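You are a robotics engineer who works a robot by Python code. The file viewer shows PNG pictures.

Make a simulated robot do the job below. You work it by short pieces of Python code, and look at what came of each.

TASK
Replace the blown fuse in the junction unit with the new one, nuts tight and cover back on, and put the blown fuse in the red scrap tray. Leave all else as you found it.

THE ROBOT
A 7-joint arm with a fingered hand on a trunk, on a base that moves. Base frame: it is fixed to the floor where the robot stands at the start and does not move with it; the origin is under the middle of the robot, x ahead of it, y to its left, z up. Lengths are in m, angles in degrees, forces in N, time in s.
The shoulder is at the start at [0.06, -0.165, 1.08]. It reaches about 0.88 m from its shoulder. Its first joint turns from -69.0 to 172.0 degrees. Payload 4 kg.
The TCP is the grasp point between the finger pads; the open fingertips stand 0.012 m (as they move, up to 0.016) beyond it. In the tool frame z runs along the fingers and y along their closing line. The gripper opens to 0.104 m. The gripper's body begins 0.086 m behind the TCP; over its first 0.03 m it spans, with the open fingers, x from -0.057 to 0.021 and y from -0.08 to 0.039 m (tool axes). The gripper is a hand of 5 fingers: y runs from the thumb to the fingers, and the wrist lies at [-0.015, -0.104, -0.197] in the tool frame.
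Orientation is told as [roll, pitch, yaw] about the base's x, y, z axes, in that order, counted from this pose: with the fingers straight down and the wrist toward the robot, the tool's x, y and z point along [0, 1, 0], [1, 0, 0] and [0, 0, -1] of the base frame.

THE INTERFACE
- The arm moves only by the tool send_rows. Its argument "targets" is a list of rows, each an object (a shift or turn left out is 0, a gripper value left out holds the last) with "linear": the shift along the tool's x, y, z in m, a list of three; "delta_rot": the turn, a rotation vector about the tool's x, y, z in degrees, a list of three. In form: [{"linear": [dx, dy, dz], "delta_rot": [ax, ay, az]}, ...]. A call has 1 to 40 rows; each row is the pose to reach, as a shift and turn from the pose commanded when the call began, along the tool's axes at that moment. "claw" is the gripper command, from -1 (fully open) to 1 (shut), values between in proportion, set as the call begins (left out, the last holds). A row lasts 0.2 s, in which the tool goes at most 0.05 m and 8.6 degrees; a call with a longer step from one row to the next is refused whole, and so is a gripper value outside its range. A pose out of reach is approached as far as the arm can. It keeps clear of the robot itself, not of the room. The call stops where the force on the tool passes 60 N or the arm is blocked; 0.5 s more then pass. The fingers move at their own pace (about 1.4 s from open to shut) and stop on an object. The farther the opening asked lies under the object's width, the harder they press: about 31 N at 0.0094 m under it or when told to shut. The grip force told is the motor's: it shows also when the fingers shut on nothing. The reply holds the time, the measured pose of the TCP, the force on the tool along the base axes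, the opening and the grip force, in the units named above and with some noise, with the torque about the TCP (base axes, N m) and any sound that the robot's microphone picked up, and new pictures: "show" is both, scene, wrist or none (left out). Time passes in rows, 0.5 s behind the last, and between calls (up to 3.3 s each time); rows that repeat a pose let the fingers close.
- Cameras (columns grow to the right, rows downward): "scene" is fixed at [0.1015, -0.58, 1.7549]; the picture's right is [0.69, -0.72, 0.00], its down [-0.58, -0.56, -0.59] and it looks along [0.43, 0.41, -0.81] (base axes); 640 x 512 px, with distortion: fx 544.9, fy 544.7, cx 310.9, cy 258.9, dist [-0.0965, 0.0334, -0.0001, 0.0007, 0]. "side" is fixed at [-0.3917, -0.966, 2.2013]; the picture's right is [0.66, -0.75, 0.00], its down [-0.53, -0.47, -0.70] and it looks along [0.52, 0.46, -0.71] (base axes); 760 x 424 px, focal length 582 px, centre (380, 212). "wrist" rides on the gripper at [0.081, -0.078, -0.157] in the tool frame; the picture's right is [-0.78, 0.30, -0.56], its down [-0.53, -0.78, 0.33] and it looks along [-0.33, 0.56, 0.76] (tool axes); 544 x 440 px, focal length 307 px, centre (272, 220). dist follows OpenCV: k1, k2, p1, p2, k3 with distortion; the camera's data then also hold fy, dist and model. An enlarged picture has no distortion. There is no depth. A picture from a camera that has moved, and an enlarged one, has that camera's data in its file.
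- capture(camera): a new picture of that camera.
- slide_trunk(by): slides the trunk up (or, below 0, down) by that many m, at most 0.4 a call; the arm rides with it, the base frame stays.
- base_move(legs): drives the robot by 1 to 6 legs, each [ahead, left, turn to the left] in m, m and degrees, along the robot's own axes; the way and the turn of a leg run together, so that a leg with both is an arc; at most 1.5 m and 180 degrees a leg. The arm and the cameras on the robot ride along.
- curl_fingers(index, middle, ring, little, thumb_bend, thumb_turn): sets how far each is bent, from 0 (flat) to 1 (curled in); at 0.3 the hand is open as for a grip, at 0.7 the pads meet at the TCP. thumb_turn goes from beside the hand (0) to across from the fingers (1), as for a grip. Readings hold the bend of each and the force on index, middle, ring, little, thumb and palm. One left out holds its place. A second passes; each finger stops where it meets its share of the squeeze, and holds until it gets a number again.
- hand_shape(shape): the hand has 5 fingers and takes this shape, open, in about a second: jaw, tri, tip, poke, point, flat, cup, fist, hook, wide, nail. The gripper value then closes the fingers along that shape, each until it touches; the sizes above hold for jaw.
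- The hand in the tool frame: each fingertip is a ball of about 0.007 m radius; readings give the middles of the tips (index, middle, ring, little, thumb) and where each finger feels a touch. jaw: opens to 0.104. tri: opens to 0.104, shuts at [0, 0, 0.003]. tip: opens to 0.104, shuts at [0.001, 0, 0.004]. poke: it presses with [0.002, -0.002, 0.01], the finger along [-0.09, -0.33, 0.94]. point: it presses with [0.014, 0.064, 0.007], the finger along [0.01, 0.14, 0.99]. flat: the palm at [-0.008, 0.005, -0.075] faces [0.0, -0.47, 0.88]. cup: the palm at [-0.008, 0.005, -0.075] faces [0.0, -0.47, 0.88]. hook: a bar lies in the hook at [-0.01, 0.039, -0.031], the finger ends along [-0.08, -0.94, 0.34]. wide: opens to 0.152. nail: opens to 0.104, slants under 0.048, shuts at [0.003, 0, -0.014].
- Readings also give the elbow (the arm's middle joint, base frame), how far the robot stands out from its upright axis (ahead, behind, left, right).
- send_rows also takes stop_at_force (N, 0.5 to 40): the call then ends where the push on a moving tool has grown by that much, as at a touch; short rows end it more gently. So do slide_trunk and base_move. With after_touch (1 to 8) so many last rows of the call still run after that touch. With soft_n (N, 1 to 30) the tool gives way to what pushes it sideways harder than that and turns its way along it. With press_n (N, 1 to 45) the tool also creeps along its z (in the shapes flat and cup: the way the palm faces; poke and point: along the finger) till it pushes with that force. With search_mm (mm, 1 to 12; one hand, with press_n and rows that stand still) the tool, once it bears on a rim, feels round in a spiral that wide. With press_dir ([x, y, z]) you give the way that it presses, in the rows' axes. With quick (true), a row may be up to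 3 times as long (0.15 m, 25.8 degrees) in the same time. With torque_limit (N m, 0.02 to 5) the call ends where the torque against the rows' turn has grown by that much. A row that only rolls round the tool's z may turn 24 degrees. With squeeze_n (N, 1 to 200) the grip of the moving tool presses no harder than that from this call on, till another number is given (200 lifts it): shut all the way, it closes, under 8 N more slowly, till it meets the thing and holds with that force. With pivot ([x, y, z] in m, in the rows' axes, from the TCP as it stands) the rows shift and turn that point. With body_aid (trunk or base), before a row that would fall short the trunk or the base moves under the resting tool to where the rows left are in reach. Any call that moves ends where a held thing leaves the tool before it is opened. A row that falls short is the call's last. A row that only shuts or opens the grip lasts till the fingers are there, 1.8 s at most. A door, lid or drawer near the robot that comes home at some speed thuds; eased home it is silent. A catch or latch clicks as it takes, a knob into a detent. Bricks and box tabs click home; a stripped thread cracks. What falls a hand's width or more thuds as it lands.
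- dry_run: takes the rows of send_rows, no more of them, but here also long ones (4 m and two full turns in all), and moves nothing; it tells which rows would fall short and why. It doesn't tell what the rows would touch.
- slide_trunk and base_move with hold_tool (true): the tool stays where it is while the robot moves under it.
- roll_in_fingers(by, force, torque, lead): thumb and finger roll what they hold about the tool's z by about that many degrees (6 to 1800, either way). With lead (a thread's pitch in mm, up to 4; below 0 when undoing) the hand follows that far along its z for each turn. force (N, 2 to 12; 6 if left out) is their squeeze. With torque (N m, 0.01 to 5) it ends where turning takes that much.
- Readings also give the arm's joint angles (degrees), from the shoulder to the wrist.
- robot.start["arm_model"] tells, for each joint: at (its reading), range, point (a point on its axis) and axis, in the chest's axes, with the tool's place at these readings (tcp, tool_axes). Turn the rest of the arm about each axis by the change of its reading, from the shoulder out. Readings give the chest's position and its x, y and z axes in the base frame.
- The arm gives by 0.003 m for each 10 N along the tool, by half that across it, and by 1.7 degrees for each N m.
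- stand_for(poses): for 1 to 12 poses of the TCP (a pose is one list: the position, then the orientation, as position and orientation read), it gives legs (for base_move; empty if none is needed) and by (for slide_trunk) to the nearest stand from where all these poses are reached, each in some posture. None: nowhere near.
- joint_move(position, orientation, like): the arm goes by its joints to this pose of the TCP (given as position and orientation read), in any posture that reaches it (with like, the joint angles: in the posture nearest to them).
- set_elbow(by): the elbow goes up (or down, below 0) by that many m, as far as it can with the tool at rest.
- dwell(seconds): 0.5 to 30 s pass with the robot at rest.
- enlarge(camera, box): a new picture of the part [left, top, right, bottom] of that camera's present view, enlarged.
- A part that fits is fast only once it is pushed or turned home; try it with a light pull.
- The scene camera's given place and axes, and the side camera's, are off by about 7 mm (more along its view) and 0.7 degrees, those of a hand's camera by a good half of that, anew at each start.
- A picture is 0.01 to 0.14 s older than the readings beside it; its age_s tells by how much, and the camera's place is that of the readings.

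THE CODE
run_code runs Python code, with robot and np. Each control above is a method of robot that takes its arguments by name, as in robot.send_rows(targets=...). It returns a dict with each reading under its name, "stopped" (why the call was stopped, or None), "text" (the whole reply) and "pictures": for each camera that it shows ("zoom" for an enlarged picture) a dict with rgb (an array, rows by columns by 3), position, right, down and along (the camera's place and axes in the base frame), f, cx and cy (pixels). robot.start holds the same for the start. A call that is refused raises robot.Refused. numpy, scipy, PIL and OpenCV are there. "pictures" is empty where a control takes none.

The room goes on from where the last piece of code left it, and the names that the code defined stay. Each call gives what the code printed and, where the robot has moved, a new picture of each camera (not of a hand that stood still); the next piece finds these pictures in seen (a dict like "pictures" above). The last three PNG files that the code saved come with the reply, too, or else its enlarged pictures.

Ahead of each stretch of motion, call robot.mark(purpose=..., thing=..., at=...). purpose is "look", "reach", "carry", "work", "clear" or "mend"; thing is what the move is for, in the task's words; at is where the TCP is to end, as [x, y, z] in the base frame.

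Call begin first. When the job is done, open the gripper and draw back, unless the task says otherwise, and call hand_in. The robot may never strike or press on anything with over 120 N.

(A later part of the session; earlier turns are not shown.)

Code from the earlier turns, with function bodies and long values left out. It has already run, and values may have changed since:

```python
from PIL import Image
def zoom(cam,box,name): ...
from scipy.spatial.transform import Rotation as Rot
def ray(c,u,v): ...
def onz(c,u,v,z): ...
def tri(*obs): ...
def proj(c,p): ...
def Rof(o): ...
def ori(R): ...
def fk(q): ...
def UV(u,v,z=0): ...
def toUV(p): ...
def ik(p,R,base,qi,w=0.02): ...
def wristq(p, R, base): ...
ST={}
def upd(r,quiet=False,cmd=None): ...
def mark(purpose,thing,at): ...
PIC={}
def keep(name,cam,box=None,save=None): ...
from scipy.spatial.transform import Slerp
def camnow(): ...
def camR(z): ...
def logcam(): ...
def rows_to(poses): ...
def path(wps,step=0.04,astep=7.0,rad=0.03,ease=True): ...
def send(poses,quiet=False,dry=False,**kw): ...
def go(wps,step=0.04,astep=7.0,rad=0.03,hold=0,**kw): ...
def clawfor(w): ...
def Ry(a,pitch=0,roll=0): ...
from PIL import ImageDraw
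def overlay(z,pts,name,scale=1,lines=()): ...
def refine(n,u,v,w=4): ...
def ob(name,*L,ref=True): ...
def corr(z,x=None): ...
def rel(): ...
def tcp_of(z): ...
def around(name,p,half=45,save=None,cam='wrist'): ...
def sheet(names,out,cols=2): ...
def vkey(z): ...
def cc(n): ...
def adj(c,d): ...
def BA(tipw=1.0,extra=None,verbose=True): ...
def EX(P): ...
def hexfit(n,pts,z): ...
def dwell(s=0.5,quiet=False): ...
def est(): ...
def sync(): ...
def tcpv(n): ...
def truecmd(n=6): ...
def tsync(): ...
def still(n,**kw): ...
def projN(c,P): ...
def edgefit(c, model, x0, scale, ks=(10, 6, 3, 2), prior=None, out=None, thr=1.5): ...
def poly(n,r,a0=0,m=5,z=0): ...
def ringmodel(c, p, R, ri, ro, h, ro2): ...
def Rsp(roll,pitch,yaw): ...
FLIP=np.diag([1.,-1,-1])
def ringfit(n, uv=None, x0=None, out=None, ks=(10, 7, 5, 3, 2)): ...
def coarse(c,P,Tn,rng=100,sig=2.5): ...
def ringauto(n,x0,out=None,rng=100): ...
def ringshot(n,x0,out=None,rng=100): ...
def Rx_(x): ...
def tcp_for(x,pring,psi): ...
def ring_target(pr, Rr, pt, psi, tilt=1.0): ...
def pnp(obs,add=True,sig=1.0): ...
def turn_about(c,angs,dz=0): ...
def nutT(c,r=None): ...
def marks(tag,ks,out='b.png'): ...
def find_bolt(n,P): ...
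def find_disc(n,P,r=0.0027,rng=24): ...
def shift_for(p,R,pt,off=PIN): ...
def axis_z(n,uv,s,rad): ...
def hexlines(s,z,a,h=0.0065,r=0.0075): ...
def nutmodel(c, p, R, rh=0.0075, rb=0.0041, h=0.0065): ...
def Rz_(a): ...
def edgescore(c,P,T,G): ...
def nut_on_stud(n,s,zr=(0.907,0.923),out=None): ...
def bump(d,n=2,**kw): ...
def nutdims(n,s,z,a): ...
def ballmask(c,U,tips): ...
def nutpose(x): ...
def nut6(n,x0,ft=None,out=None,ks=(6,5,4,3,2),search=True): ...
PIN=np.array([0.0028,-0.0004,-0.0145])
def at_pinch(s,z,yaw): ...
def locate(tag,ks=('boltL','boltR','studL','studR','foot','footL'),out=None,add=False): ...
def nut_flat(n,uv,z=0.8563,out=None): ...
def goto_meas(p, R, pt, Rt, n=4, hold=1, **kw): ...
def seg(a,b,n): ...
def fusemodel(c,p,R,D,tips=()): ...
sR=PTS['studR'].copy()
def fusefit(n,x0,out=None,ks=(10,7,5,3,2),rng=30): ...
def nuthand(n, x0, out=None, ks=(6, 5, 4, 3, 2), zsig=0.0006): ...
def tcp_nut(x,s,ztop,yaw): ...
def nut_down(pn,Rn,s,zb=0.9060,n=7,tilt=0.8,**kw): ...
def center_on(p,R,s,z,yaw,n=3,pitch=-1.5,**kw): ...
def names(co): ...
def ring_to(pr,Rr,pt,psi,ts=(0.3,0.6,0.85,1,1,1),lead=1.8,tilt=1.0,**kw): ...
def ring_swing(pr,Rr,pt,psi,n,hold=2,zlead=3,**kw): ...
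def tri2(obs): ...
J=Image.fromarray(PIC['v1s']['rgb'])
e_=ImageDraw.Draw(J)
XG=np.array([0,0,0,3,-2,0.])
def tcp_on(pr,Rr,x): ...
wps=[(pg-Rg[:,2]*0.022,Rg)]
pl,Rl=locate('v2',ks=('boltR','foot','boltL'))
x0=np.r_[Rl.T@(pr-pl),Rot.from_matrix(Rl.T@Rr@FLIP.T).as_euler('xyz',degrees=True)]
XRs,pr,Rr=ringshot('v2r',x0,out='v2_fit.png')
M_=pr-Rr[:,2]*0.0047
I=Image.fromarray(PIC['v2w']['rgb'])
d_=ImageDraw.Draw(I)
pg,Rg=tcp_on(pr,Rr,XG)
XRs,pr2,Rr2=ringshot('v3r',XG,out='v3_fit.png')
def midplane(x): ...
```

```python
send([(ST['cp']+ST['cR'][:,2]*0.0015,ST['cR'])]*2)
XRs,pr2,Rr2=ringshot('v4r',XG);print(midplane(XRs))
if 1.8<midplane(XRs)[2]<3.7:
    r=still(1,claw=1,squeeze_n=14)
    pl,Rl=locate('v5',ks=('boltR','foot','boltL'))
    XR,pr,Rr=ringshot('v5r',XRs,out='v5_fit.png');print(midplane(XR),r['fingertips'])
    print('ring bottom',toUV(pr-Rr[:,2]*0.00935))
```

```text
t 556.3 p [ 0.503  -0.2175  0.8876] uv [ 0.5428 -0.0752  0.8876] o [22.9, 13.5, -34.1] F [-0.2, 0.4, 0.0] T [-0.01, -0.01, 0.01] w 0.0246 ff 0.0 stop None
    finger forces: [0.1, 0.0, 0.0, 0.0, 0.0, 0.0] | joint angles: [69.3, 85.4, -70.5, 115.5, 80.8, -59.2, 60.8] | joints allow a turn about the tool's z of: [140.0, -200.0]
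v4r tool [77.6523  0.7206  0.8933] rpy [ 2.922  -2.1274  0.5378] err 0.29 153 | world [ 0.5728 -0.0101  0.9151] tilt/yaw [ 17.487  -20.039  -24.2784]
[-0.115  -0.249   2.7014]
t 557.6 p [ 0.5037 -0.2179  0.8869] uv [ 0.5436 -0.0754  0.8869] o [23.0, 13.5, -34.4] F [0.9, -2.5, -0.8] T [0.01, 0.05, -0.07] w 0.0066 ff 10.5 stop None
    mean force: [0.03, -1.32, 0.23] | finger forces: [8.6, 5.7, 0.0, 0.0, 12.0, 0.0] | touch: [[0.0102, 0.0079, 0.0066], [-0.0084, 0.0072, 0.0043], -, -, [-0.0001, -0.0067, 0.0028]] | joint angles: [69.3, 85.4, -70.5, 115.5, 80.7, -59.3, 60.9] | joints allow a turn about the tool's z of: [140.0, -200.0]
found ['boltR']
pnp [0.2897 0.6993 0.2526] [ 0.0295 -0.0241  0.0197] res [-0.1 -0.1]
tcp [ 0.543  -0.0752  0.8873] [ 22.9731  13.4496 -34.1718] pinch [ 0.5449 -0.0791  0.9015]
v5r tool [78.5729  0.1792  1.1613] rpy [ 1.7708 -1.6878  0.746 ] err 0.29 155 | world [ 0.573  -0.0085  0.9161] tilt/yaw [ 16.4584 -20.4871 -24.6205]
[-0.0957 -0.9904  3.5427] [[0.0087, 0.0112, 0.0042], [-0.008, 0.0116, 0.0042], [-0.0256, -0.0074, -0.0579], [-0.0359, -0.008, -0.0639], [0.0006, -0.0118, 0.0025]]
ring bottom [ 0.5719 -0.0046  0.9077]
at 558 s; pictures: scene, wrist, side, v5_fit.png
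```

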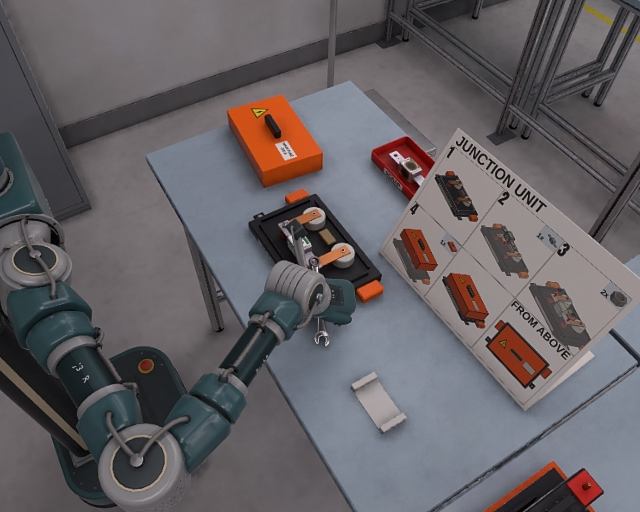

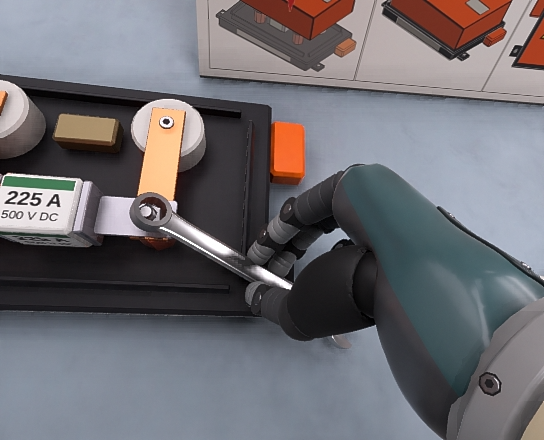

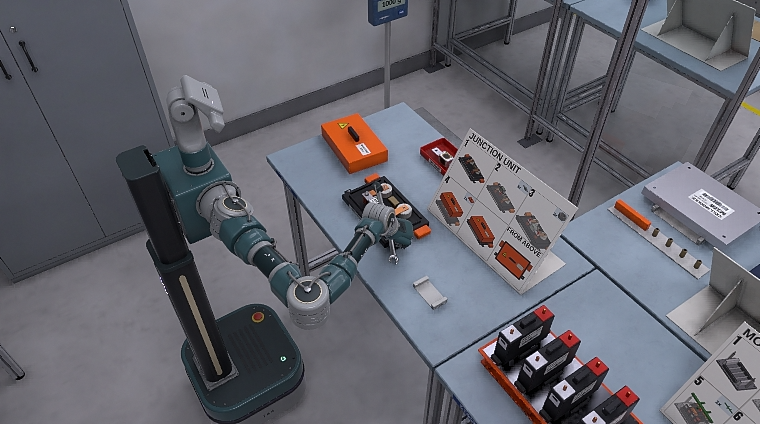

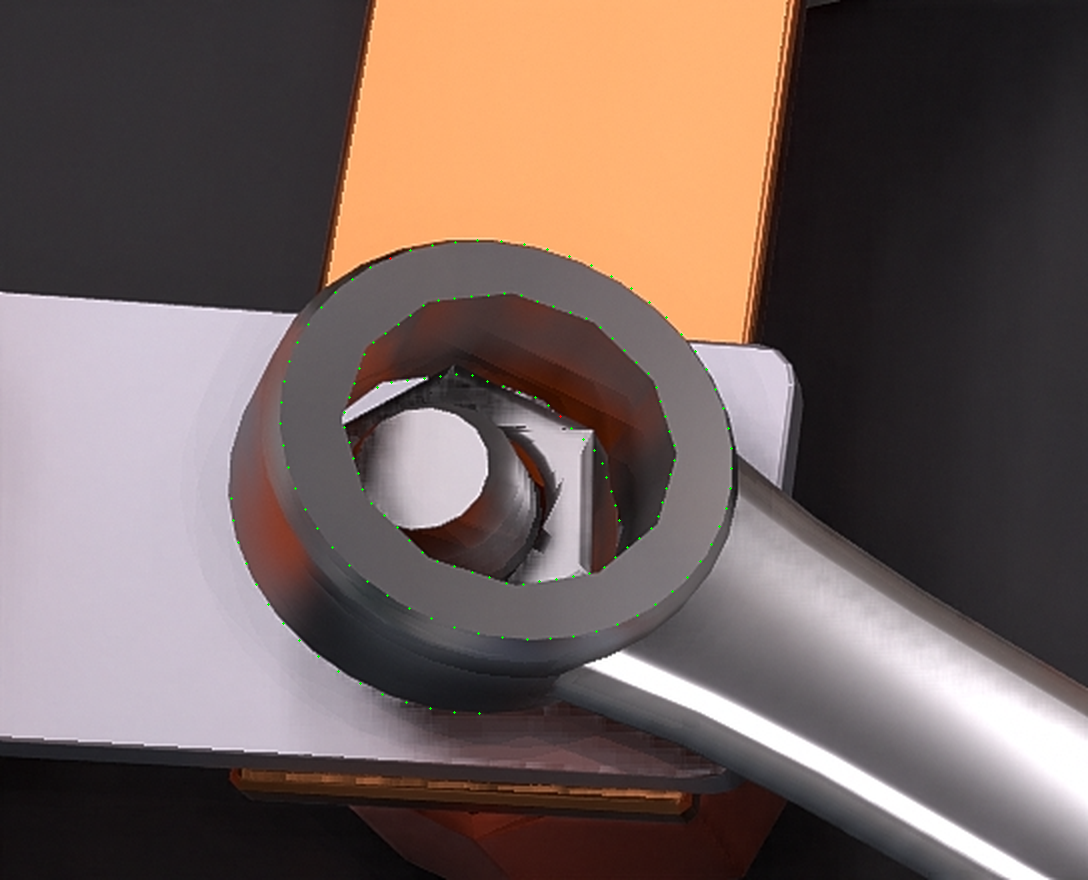

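```python
pb=pr-Rr[:,2]*0.00935
tp,tR=ring_target(pb,Rr,np.r_[sR[:2],0.922],-24)
pa,Ra=ST['cp'].copy(),ST['cR'].copy();s_=Slerp([0,1],Rot.from_matrix([Ra,tR]));off=Ra.T@(pb-pa);ps=[]
for a_,z_ in ((0.1,0.9088),(0.3,0.9105),(0.55,0.9125),(0.8,0.916),(1,0.922)):
    Ri=s_(a_).as_matrix();ri=np.r_[pb[:2]+(sR[:2]-pb[:2])*a_,z_];ps.append((ri-Ri@off,Ri))
send(ps)
pl,Rl=locate('v6',ks=('boltR','foot','boltL'))
XR,pr,Rr=ringshot('v6r',XR,out='v6_fit.png');print(midplane(XR),ST['r']['fingertips'])
print('ring bottom',toUV(pr-Rr[:,2]*0.00935))
```

```text
t 559.1 p [ 0.5003 -0.2176  0.9299] uv [ 0.5403 -0.076   0.9299] o [1.4, -2.0, -38.9] F [-0.4, -0.3, -0.5] T [0.0, -0.02, -0.03] w 0.0048 ff 14.0 stop None
    finger forces: [6.5, 5.5, 0.1, 0.0, 12.1, 0.1] | touch: [[0.0093, 0.0058, 0.0045], [-0.0084, 0.0072, 0.0045], -, -, [-0.0005, -0.0072, 0.0038]] | joint angles: [74.6, 78.8, -67.5, 128.2, 55.3, -84.1, 72.5] | joints allow a turn about the tool's z of: [100.0, -230.0]
found ['boltR', 'foot']
pnp [ 0.1111  0.7884 -0.1953] [ 0.0916 -0.0211 -0.0292] res [ 0.3 -0.2 -0.5  0.3]
tcp [ 0.5403 -0.0754  0.9311] [  1.552   -2.0179 -38.8857] pinch [ 0.5405 -0.0728  0.9457]
v6r tool [78.2637 -5.1888  3.622 ] rpy [ 1.8554 -3.1131 -2.9248] err 0.26 156 | world [ 0.5667 -0.0014  0.9294] tilt/yaw [ -0.24    1.665 -20.521]
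[-0.0453 -1.3403  4.0622] [[0.0097, 0.0109, 0.0052], [-0.0092, 0.0115, 0.0036], [-0.0248, -0.0051, -0.0664], [-0.0367, -0.006, -0.0708], [0.0006, -0.0118, 0.0025]]
ring bottom [ 0.5667 -0.0017  0.9201]
at 559 s; pictures: scene, wrist, side, v6_fit.png
```

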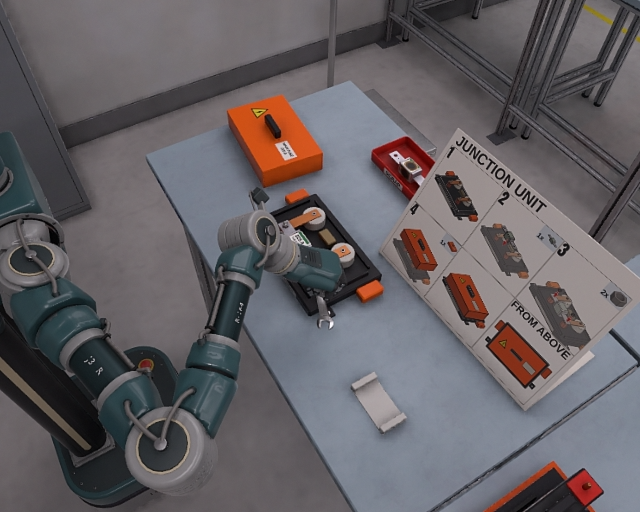

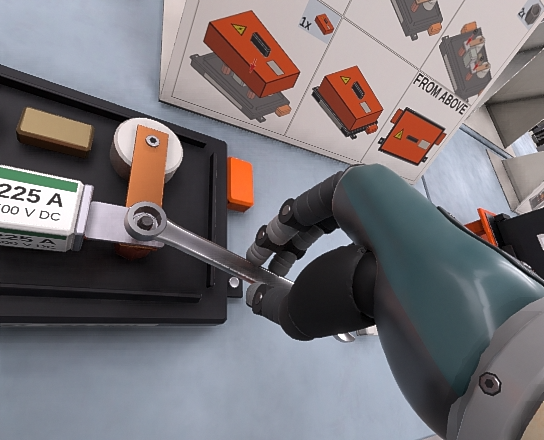

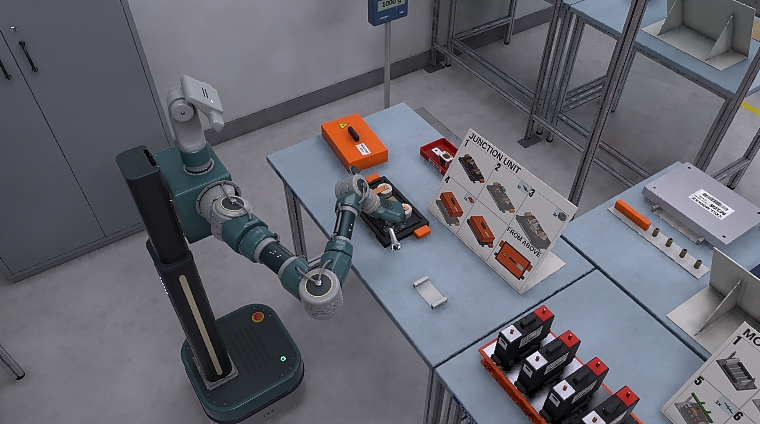

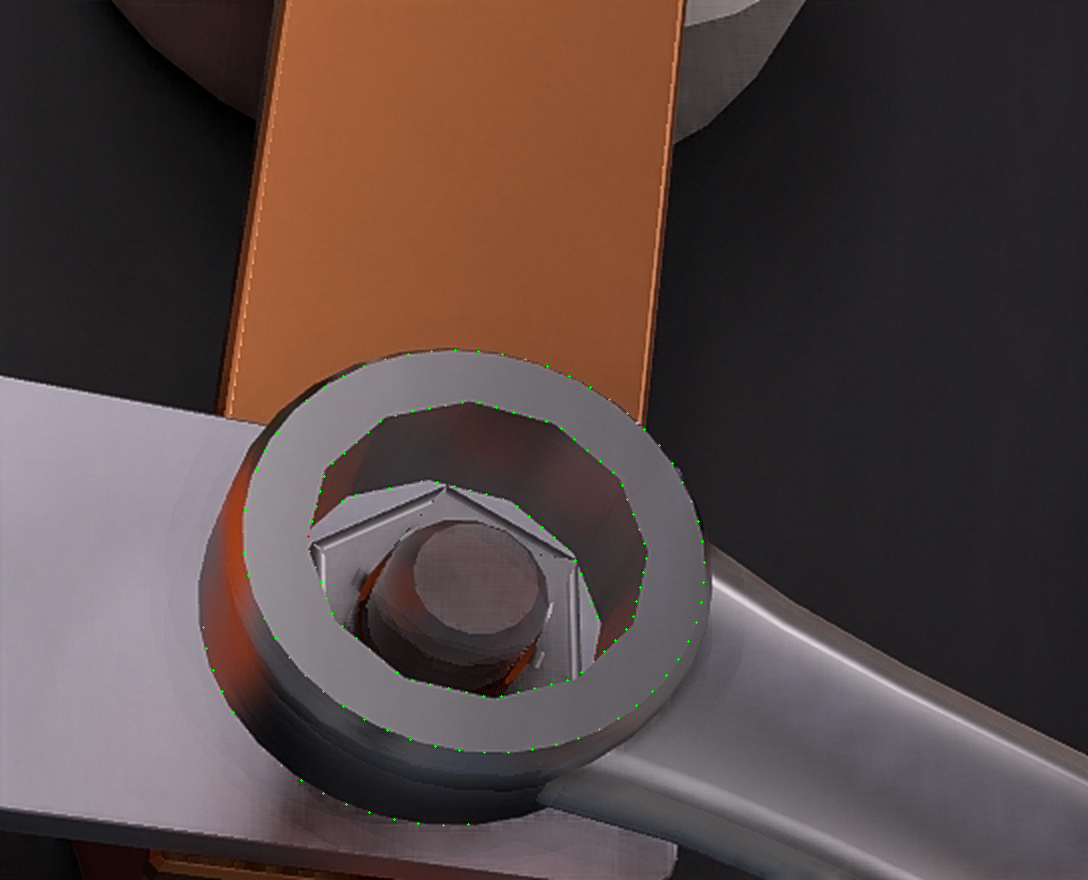

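```python
pt,Rt=tcp_for(XR,UV(0.536,-0.2125,0.884),0);print(toUV(pt),ori(Rt))
mark('carry','spanner',pt)
p0=ST['cp'].copy()
wps=[(np.r_[(p0+(pt-p0)*0.65)[:2],p0[2]],Rot.from_matrix([ST['cR'],Rt]).mean([0.3,0.7]).as_matrix()),(pt,Rt)]
go(wps,rad=0.04,hold=1)
XR,pr,Rr=ringshot('v7r',XR,out='v7_fit.png');print(midplane(XR))
```

```text
[ 0.5372 -0.291   0.8834] [  3.2036  -1.6942 -18.4217]
t 561.1 p [ 0.4415 -0.4235  0.8819] uv [ 0.5386 -0.2901  0.8819] o [3.4, -1.9, -18.7] F [0.5, 0.1, -1.6] T [0.02, -0.01, -0.01] w 0.0048 ff 14.1 stop None
    finger forces: [8.4, 6.5, 0.0, 0.1, 14.8, 0.0] | touch: [[0.0088, 0.0057, 0.005], [-0.0073, 0.0072, 0.0045], -, -, [-0.0006, -0.0064, 0.0042]] | joint angles: [67.4, 96.8, -72.9, 95.6, 93.2, -45.3, 3.2] | joints allow a turn about the tool's z of: [180.0, -150.0]
v7r tool [78.5441 -3.5945  3.7275] rpy [ 2.0459 -3.1279 -1.908 ] err 0.25 157 | world [ 0.5397 -0.2121  0.8818] tilt/yaw [ 0.0469 -0.1279 -1.3409]
[-0.1012 -1.1424  4.1318]
at 561 s; pictures: scene, wrist, side, v7_fit.png
```

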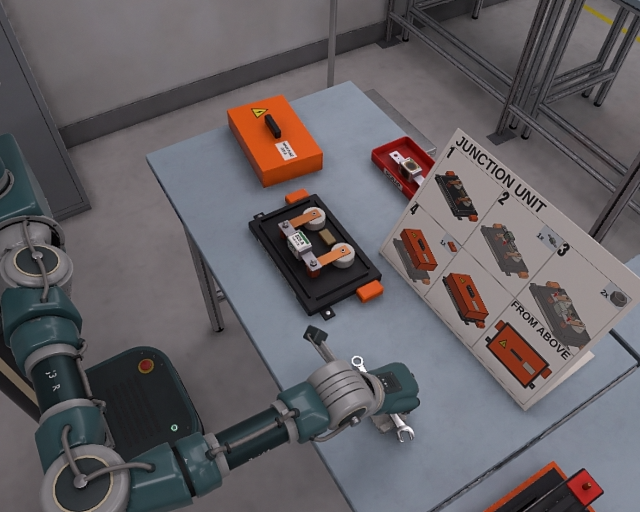

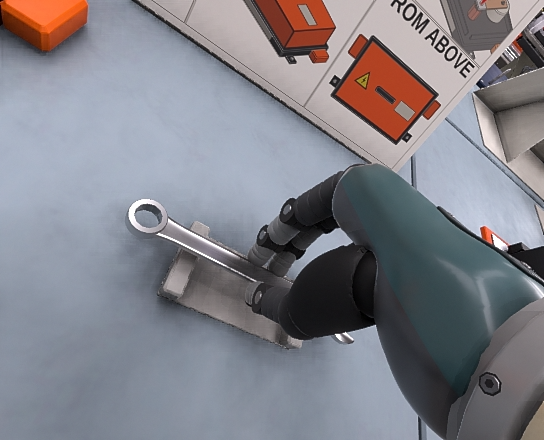

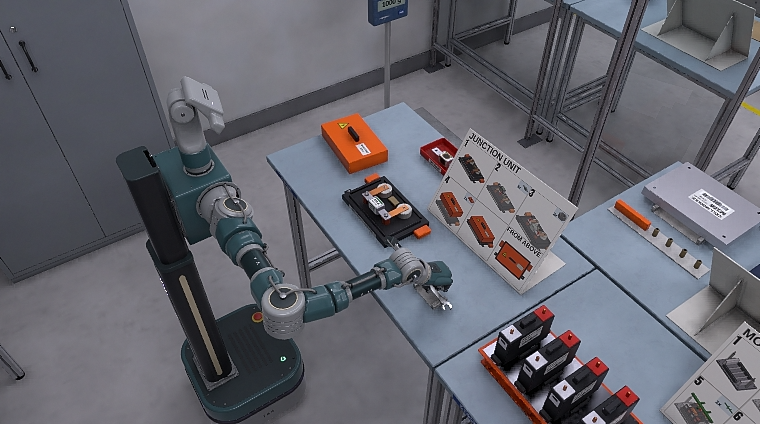

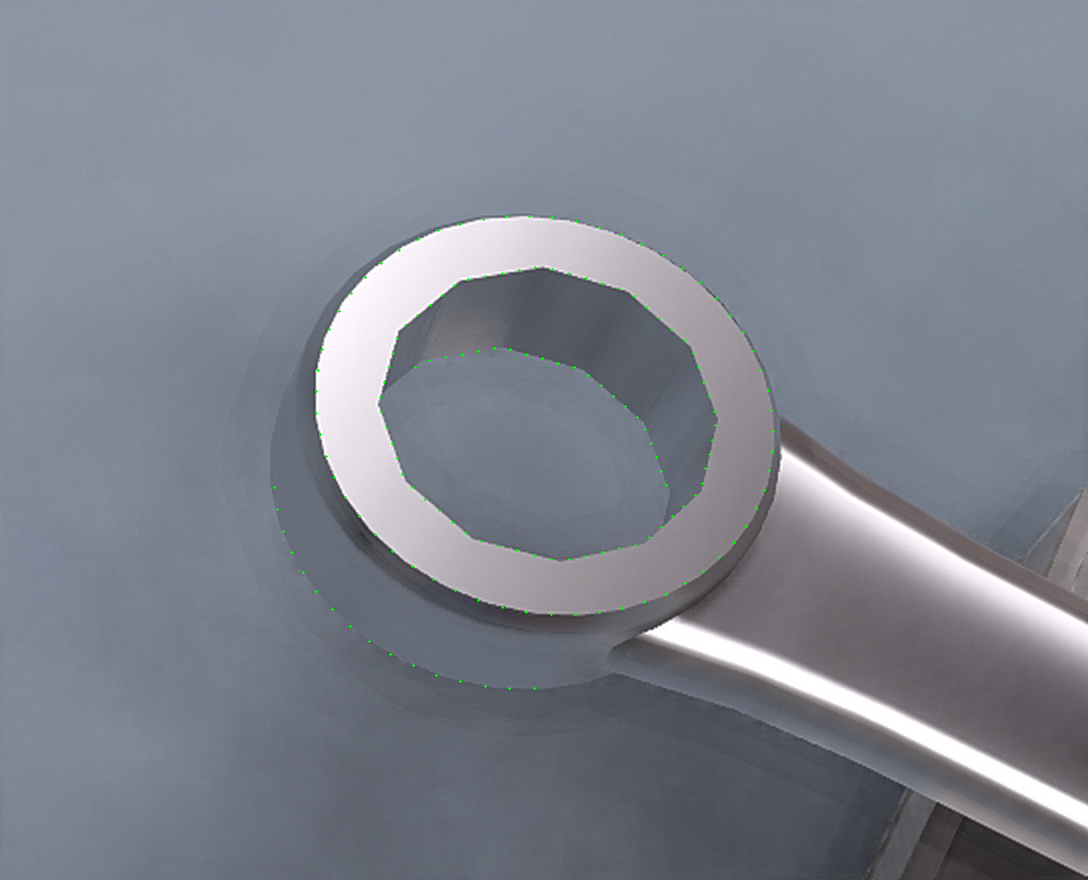

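```python
r=ring_to(pr,Rr,UV(0.5355,-0.2122,0.8735),0,ts=(0.35,0.65,0.85,1),lead=1.6,stop_at_force=2)
if r['stopped']: tsync()
mark('clear','spanner',ST['cp']+[0,0,0.03])
still(1,claw=clawfor(0.03))
p0=ST['cp'].copy()
go([(p0+[0,0,0.035],Ry(3))],step=0.025)
p,R=tcp_of(camnow())
XRs,pr,Rr=ringshot('v8r',np.r_[R.T@(UV(0.5355,-0.2122,0.8735)-p),0,0,3])
cmd=(ST['cp'],ST['cR']);upd(robot.hand_shape(shape='nail'),cmd=cmd)
yawR=37.0
for yw in (37,-23):
    ph,Rh=at_pinch(sR,0.932,yw)
    wps=[(np.r_[(ST['cp']+(ph-ST['cp'])*0.35)[:2],0.93],Ry(yw*0.5)),(np.r_[ph[:2],0.93],Ry(yw,-1.5)),(ph,Ry(yw,-1.5))]
    go(wps,dry=True)
```

```text
t 562.4 p [ 0.4382 -0.4231  0.8745] uv [ 0.5353 -0.2906  0.8745] o [3.5, -1.8, -17.5] F [-0.6, -1.8, -1.0] T [-0.01, -0.01, -0.01] w 0.0048 ff 14.1 stop None
    finger forces: [8.3, 6.6, 0.0, 0.0, 14.7, 0.1] | touch: [[0.0095, 0.0055, 0.0052], [-0.0083, 0.0073, 0.0042], -, -, [-0.0002, -0.007, 0.004]] | joint angles: [66.8, 97.0, -73.8, 95.4, 94.9, -44.1, 0.6] | joints allow a turn about the tool's z of: [180.0, -150.0]
t 564.0 p [ 0.438  -0.4232  0.874 ] uv [ 0.5352 -0.2908  0.874 ] o [3.5, -1.8, -17.5] F [0.0, -0.4, 0.5] T [0.0, 0.01, -0.02] w 0.0272 ff 0.0 stop None
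    mean force: [-0.02, 0.12, -0.34] | finger forces: [0.1, 0.1, 0.0, 0.0, 0.0, 0.0] | joint angles: [66.7, 97.0, -73.8, 95.4, 94.9, -44.0, 0.6] | joints allow a turn about the tool's z of: [180.0, -150.0]
t 565.1 p [ 0.4372 -0.4237  0.9086] uv [ 0.5345 -0.2915  0.9086] o [0.1, -0.2, -12.8] F [-0.6, 0.1, 1.0] T [-0.02, 0.0, -0.02] w 0.0274 ff 0.0 stop None
    finger forces: [0.0, 0.0, 0.0, 0.0, 0.1, 0.0] | joint angles: [69.0, 96.1, -69.0, 94.7, 94.6, -52.8, -4.2] | joints allow a turn about the tool's z of: [190.0, -100.0]
v8r tool [79.2656  2.4812 34.1036] rpy [ 0.7952 -0.0314  2.754 ] err 0.24 156 | world [ 0.534  -0.2116  0.8738] tilt/yaw [ 0.5346 -0.1157 -0.0599]
t 566.0 p [ 0.437  -0.4234  0.9089] uv [ 0.5343 -0.2912  0.9089] o [0.2, -0.2, -12.9] F [1.3, 0.1, -0.1] T [0.02, 0.01, 0.03] w 0.0978 ff 0.0 stop None
    finger forces: [0.0, 0.1, 0.0, 0.0, 0.1, 0.1] | joint angles: [69.0, 96.1, -68.9, 94.8, 94.6, -52.8, -4.1]
9 rows every row is in reach
fingertips at the last pose, as now bent (base frame): [[0.606, -0.137, 0.918], [0.55, -0.17, 0.962], [0.553, -0.186, 0.974], [0.555, -0.198, 0.979], [0.497, -0.181, 0.914]]
9 rows every row is in reach
fingertips at the last pose, as now bent (base frame): [[0.595, -0.195, 0.917], [0.539, -0.163, 0.962], [0.527, -0.174, 0.973], [0.517, -0.182, 0.979], [0.503, -0.122, 0.914]]
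at 566 s; pictures: scene, wrist, side, 1755_zoom.png
```

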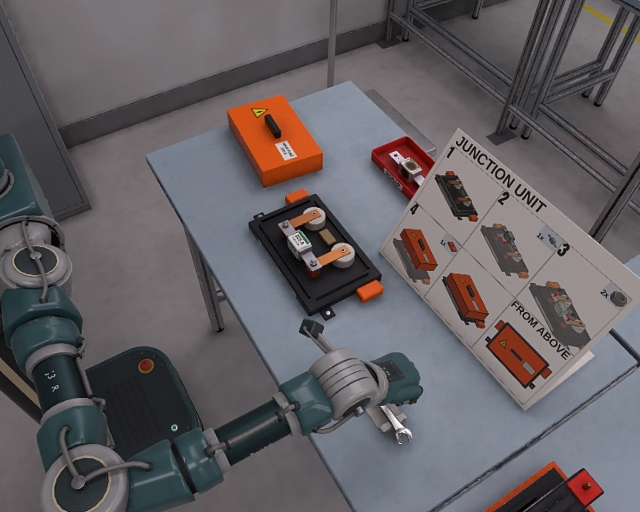

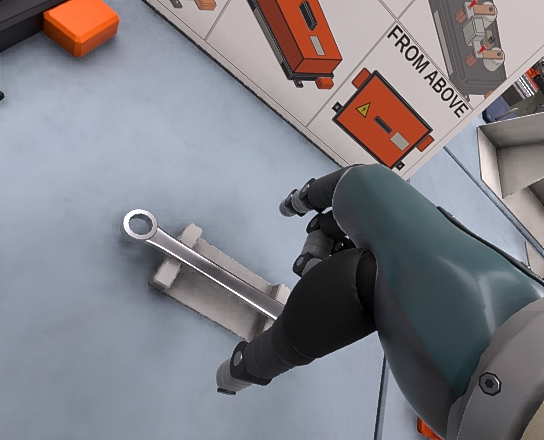

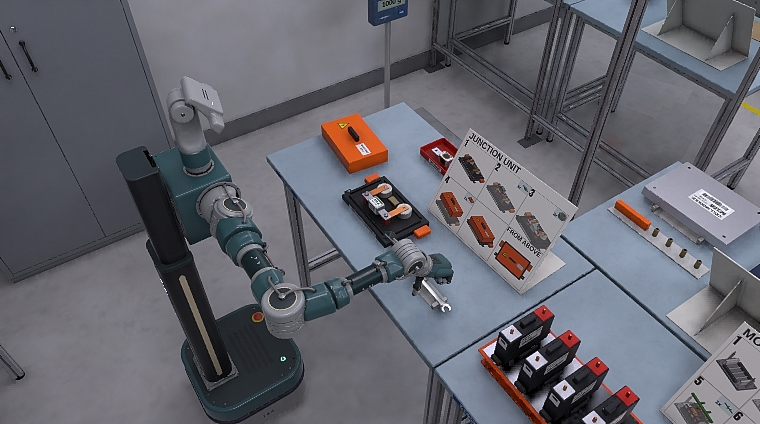

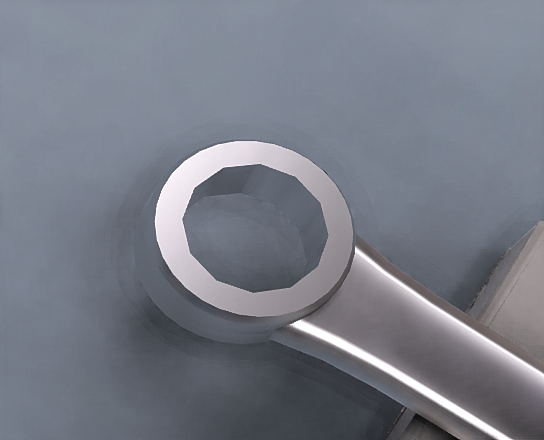

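```python
def Rn_(yaw,lean=-3.0): return Ry(yaw)@Rot.from_euler('x',lean,degrees=True).as_matrix()
Rh=Rn_(37);ph=np.r_[sR[:2],0.930]-Rh@PIN
mark('reach','right nut',np.r_[sR[:2],0.9115]-Rh@PIN)
wps=[(np.r_[(ST['cp']+(ph-ST['cp'])*0.35)[:2],0.93],Ry(15)),(np.r_[ph[:2],0.93],Rh),(ph,Rh)]
go(wps,hold=2,claw=clawfor(0.020))
pl,Rl=locate('x1')
around('x1n',np.r_[sR[:2],0.909],32);x=nut_on_stud('x1n',sR,zr=(0.907,0.911),out='x1_fit.png')
```

```text
t 568.5 p [ 0.5517 -0.1584  0.9148] uv [ 0.574  -0.0052  0.9148] o [0.3, -3.1, 21.1] F [-0.5, 0.3, -0.1] T [0.01, 0.0, 0.03] w 0.0208 ff 0.0 stop None
    mean force: [0.01, 0.13, -0.15] | finger forces: [0.1, 0.1, 0.0, 0.0, 0.0, 0.1] | joint angles: [73.7, 74.9, -69.7, 113.9, 86.7, -55.7, 2.2] | joints allow a turn about the tool's z of: [160.0, -170.0]
found ['boltL', 'studL', 'studR', 'foot', 'footL']
pnp [-0.2319 -0.5634 -0.9821] [-0.1506  0.002  -0.0199] res [-0.8 -1.5 -0.5 -0.1  0.8  0.5 -0.4 -0.   0.9  0.7]
tcp [ 0.5736 -0.0058  0.9159] [ 0.2093 -3.2655 21.0662] pinch [ 0.5709 -0.0043  0.9304]
x1n nut top 0.9088 angle 7.5 0.67 65
at 568 s; pictures: scene, wrist, side, x1_fit.png
```

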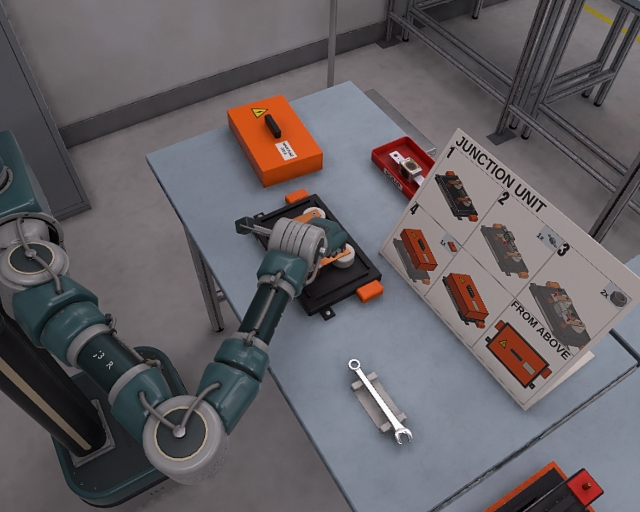

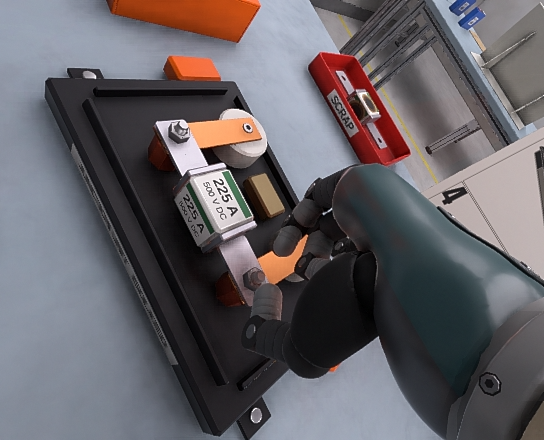

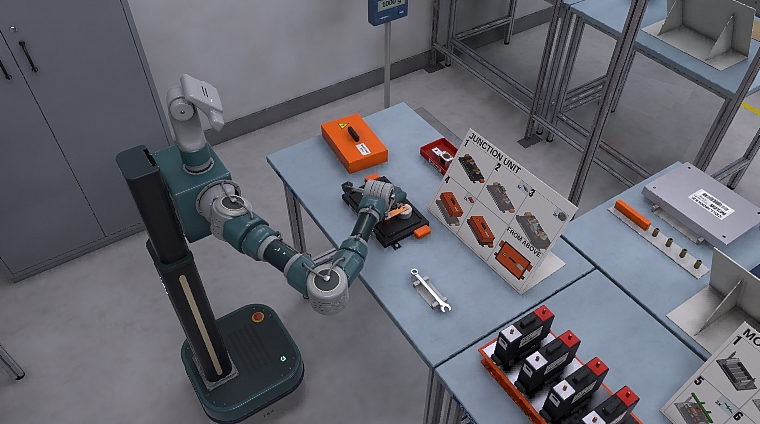

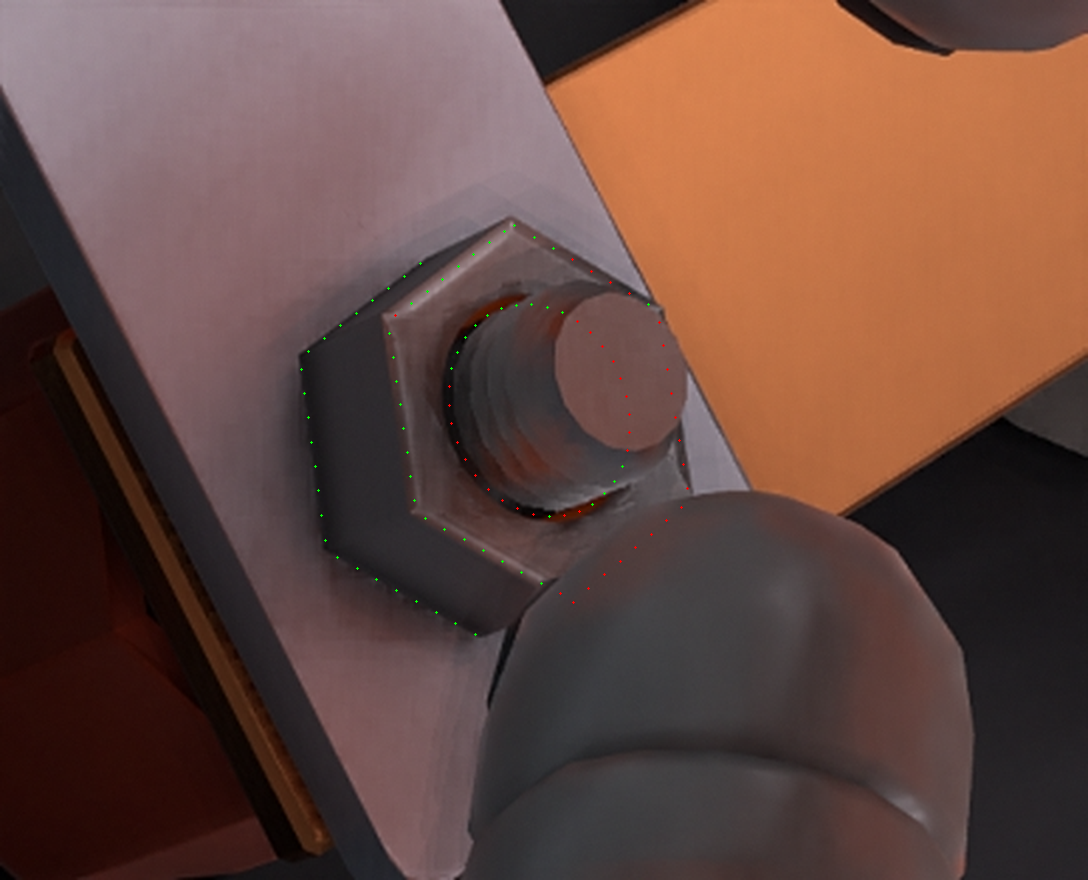

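```python
Rh=Rn_(37.5);pt=np.r_[sR[:2],0.9112]-Rh@PIN+(UV(0,0.0006,0)-UV(0,0,0))
r=goto_meas(pl,Rl,pt,Rh,n=5,hold=2,stop_at_force=2.5)
if r['stopped']: tsync()
pl,Rl=locate('x2')
keep('x2n','wrist',[226,220,336,309]);x=nut_on_stud('x2n',sR,zr=(0.907,0.911),out='x2_fit.png')
print([toUV(pl+Rl@np.array(f)) for f in np.array(ST['r']['fingertips'])[[0,4]]])
```

```text
t 570.0 p [ 0.5527 -0.1586  0.8959] uv [ 0.575  -0.0051  0.8959] o [0.0, -2.9, 22.0] F [0.6, -0.4, 0.0] T [-0.03, 0.0, -0.02] w 0.0207 ff 0.1 stop None
    mean force: [0.32, 0.11, 0.28] | finger forces: [0.0, 0.1, 0.0, 0.1, 0.0, 0.0] | joint angles: [71.6, 74.4, -70.6, 113.4, 85.3, -53.6, 1.1] | joints allow a turn about the tool's z of: [160.0, -170.0]
found ['boltL', 'studL', 'studR', 'foot', 'footL']
pnp [-0.9548 -0.1071 -1.2211] [-0.1023 -0.0101 -0.0593] res [-0.6 -2.1 -0.8 -0.4  0.5  0.8 -0.4  0.   1.4  0.9]
tcp [ 0.5754 -0.0053  0.896 ] [-0.0389 -2.8729 21.8627] pinch [ 0.5728 -0.0037  0.9105]
x2n nut top 0.909 angle 9.3 0.72 96
[array([0.5881, 0.0066, 0.9112]), array([ 0.5586, -0.0142,  0.9098])]
at 570 s; pictures: scene, wrist, side, x2_fit.png
```

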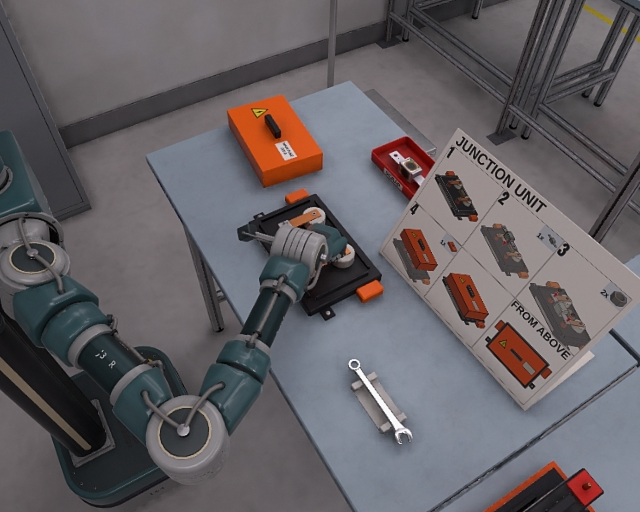

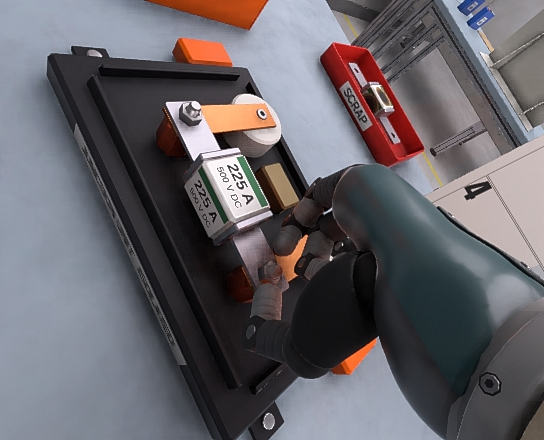

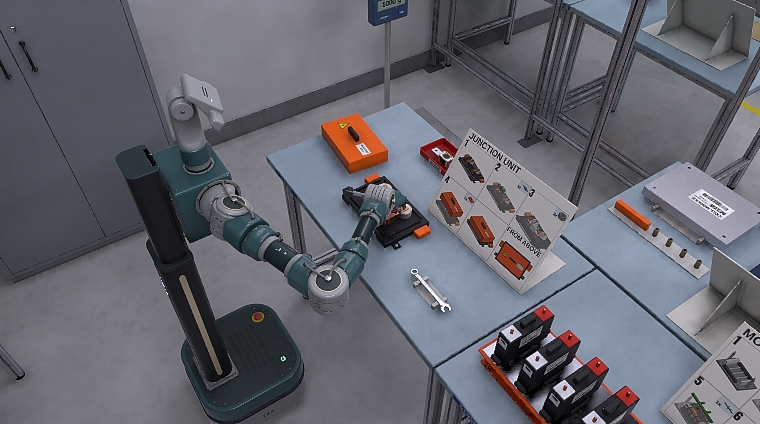

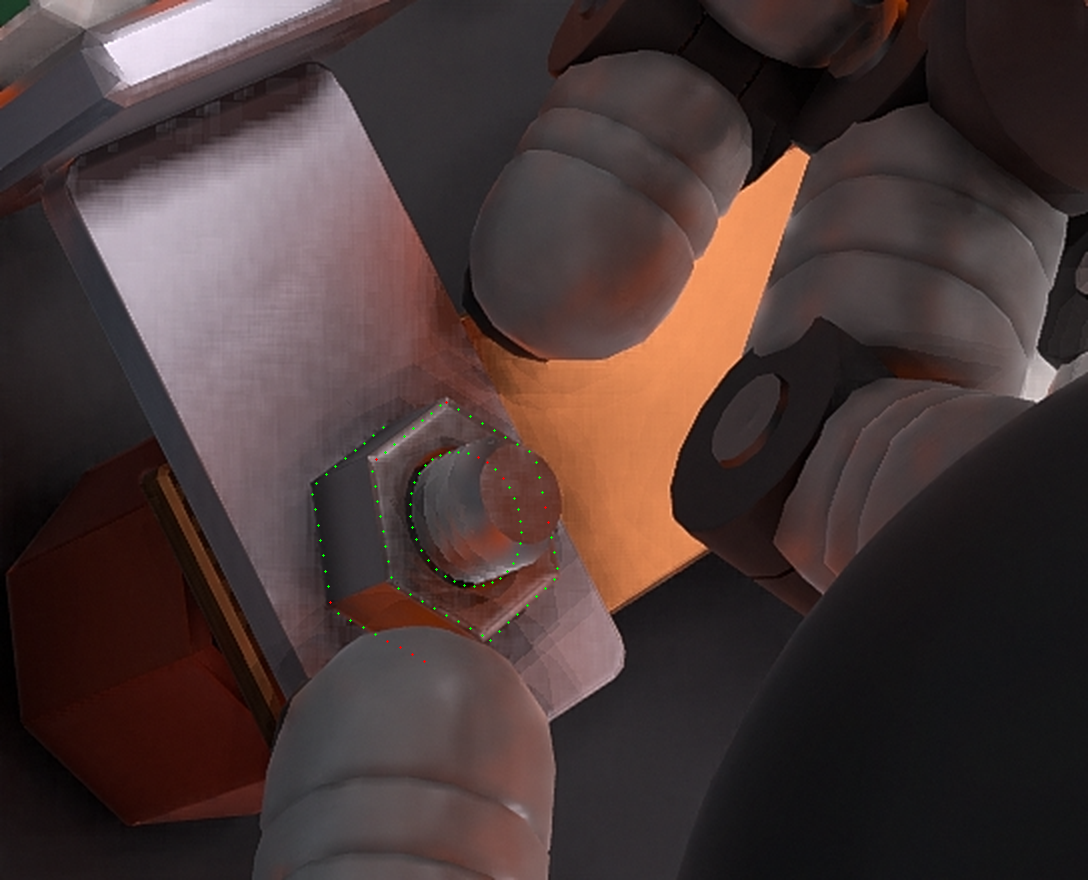

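```python
mark('work','right nut',pt)
dd=np.r_[sR[:2],0.9110]-(pl+Rl@PIN)
send([(ST['cp']+dd,ST['cR'])])
r=still(1,claw=1,squeeze_n=200)
r=still(4)
print(r['fingertips'],'nut torque',nutT(sR))
pl,Rl=locate('x3')
keep('x3n','wrist',[226,220,336,309]);x=nut_on_stud('x3n',sR,zr=(0.907,0.911),out='x3_fit.png')
```

```text
t 570.5 p [ 0.5535 -0.1588  0.8977] uv [ 0.5758 -0.0051  0.8977] o [0.0, -2.9, 22.0] F [-0.1, 0.5, -0.8] T [0.01, -0.03, 0.02] w 0.0207 ff 0.1 stop None
    finger forces: [0.0, 0.1, 0.1, 0.0, 0.0, 0.1] | joint angles: [71.7, 74.5, -70.5, 113.5, 85.4, -53.7, 1.1] | joints allow a turn about the tool's z of: [160.0, -170.0]
t 571.8 p [ 0.5522 -0.1595  0.8993] uv [ 0.5747 -0.0061  0.8993] o [0.0, -2.9, 22.0] F [1.9, 0.1, 2.5] T [-0.01, 0.07, -0.03] w 0.0083 ff 8.8 stop None
    mean force: [1.0, -0.14, 0.59] | finger forces: [6.0, 0.0, 0.1, 0.1, 4.2, 0.0] | touch: [[0.0017, 0.0063, -0.0086], -, -, -, [0.0002, -0.0079, -0.0083]] | joint angles: [71.7, 74.6, -70.4, 113.6, 85.4, -53.8, 1.2] | joints allow a turn about the tool's z of: [160.0, -170.0]
t 573.1 p [ 0.5522 -0.1591  0.8996] uv [ 0.5746 -0.0057  0.8996] o [0.1, -2.9, 22.0] F [1.9, 0.0, 2.7] T [-0.02, 0.04, 0.04] w 0.0072 ff 19.0 stop None
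    mean force: [2.73, -0.48, 2.3] | finger forces: [17.3, 0.1, 0.1, 0.0, 13.2, 0.0] | touch: [[0.0031, 0.0043, -0.0084], -, -, -, [0.0026, -0.0082, -0.0092]] | joint angles: [71.8, 74.6, -70.4, 113.7, 85.4, -53.8, 1.3] | joints allow a turn about the tool's z of: [160.0, -170.0]
[[0.0053, 0.01, -0.013], [-0.0086, -0.0028, -0.054], [-0.0252, -0.0063, -0.0605], [-0.0366, -0.0068, -0.0667], [0.0011, -0.0135, -0.0152]] nut torque [-0.0262  0.0049  0.0444]
found ['boltL', 'studL', 'studR', 'foot', 'footL']
pnp [-0.4943  0.3418 -0.932 ] [-0.1077 -0.0144 -0.0479] res [-0.5 -2.  -0.9 -0.5  0.5  0.6 -0.4  0.1  1.5  1.1]
tcp [ 0.5745 -0.0049  0.8983] [ 0.0055 -2.8846 21.8215] pinch [ 0.5719 -0.0034  0.9128]
x3n nut top 0.909 angle 12.5 0.56 66
at 573 s; pictures: scene, wrist, side, x3_fit.png
```

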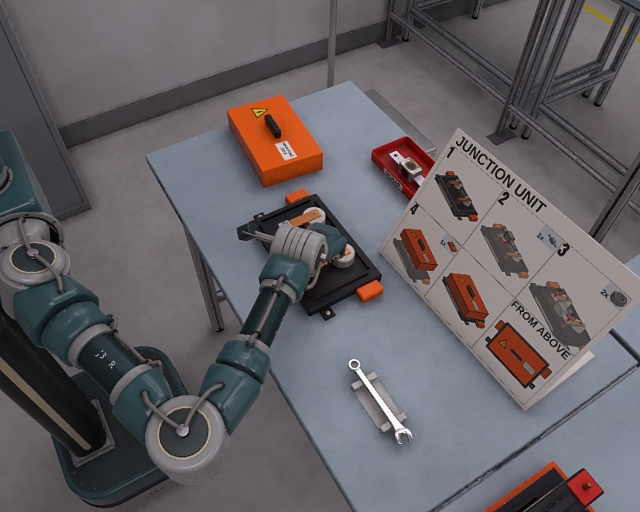

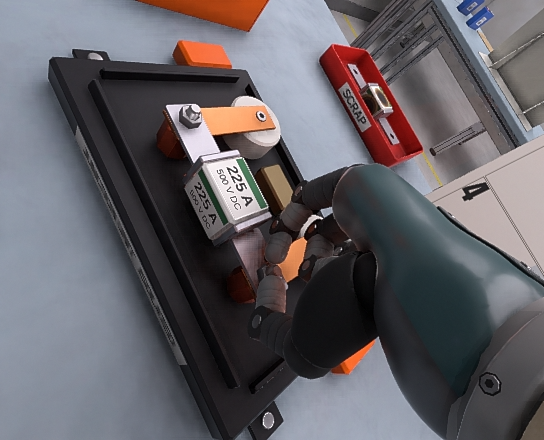

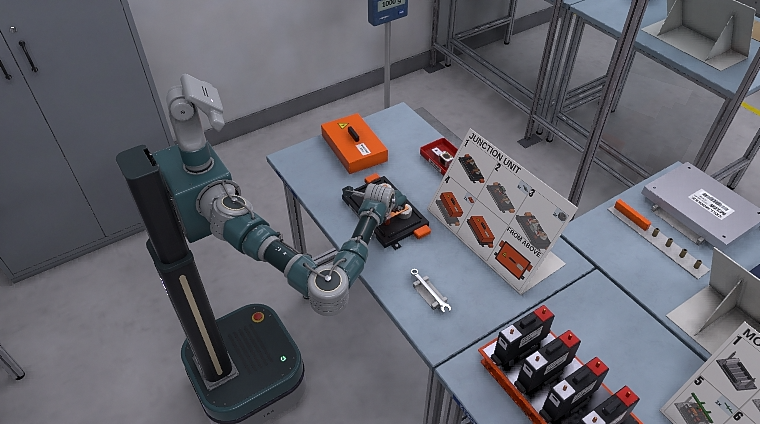

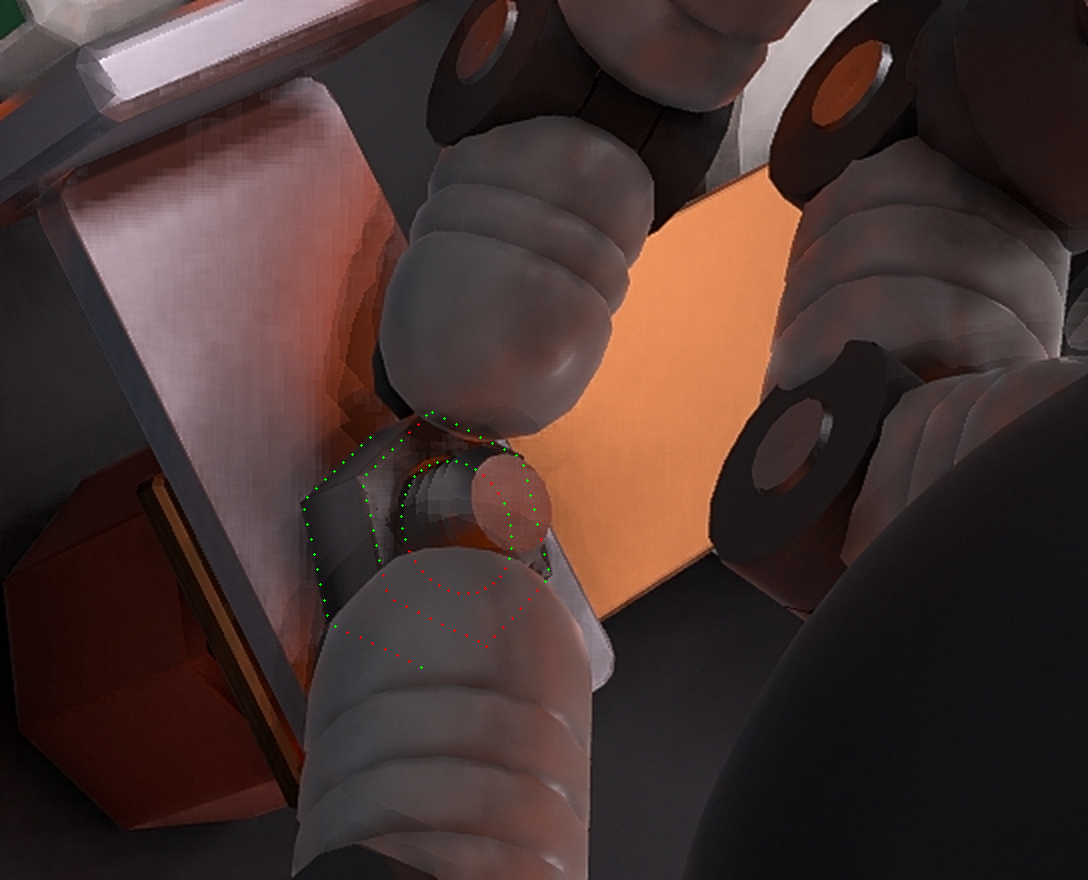

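```python
def tighten(s,angs,dz=0,lim=0.9,hold=2):
    ps=turn_about(s,angs,dz);r=send(ps+[ps[-1]]*hold,torque_limit=lim)
    print(r['fingertips'][0],r['fingertips'][4],'nut torque',nutT(s));return r
r=tighten(sR,[-2,-4,-6,-8,-10,-12],dz=-0.0015)
pl,Rl=locate('x4')
keep('x4n','wrist',[226,220,336,309]);x=nut_on_stud('x4n',sR,zr=(0.908,0.910),out='x4_fit.png')
```

```text
t 574.9 p [ 0.5528 -0.158   0.899 ] uv [ 0.5749 -0.0045  0.899 ] o [0.1, -3.0, 10.6] F [-1.5, 3.4, 6.5] T [0.01, -0.03, 0.07] w 0.0064 ff 30.5 stop None
    mean force: [-1.36, 2.32, 6.23] | finger forces: [28.6, 0.1, 0.0, 0.1, 31.2, 0.0] | touch: [[0.0, 0.0045, -0.0071], -, -, -, [-0.0005, -0.0089, -0.009]] | joint angles: [71.5, 74.6, -70.5, 117.7, 73.7, -55.5, 19.9] | joints allow a turn about the tool's z of: [140.0, -190.0]
[0.0043, 0.0094, -0.0131] [0.0011, -0.0128, -0.0152] nut torque [ 0.0553 -0.0261  0.0784]
found ['boltL', 'studL', 'studR', 'foot', 'footL']
pnp [ 0.3691  0.5304 -0.2177] [-0.2198 -0.0186 -0.0188] res [-1.4 -1.3 -0.6 -0.   0.9 -0.1 -0.3  0.4  1.3  0.4]
tcp [ 0.5739 -0.0045  0.8985] [-0.0491 -3.0572 10.4609] pinch [ 0.5716 -0.0025  0.9129]
x4n nut top 0.9099 angle 48.0 0.44 69
at 575 s; pictures: scene, wrist, side, x4_fit.png
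```

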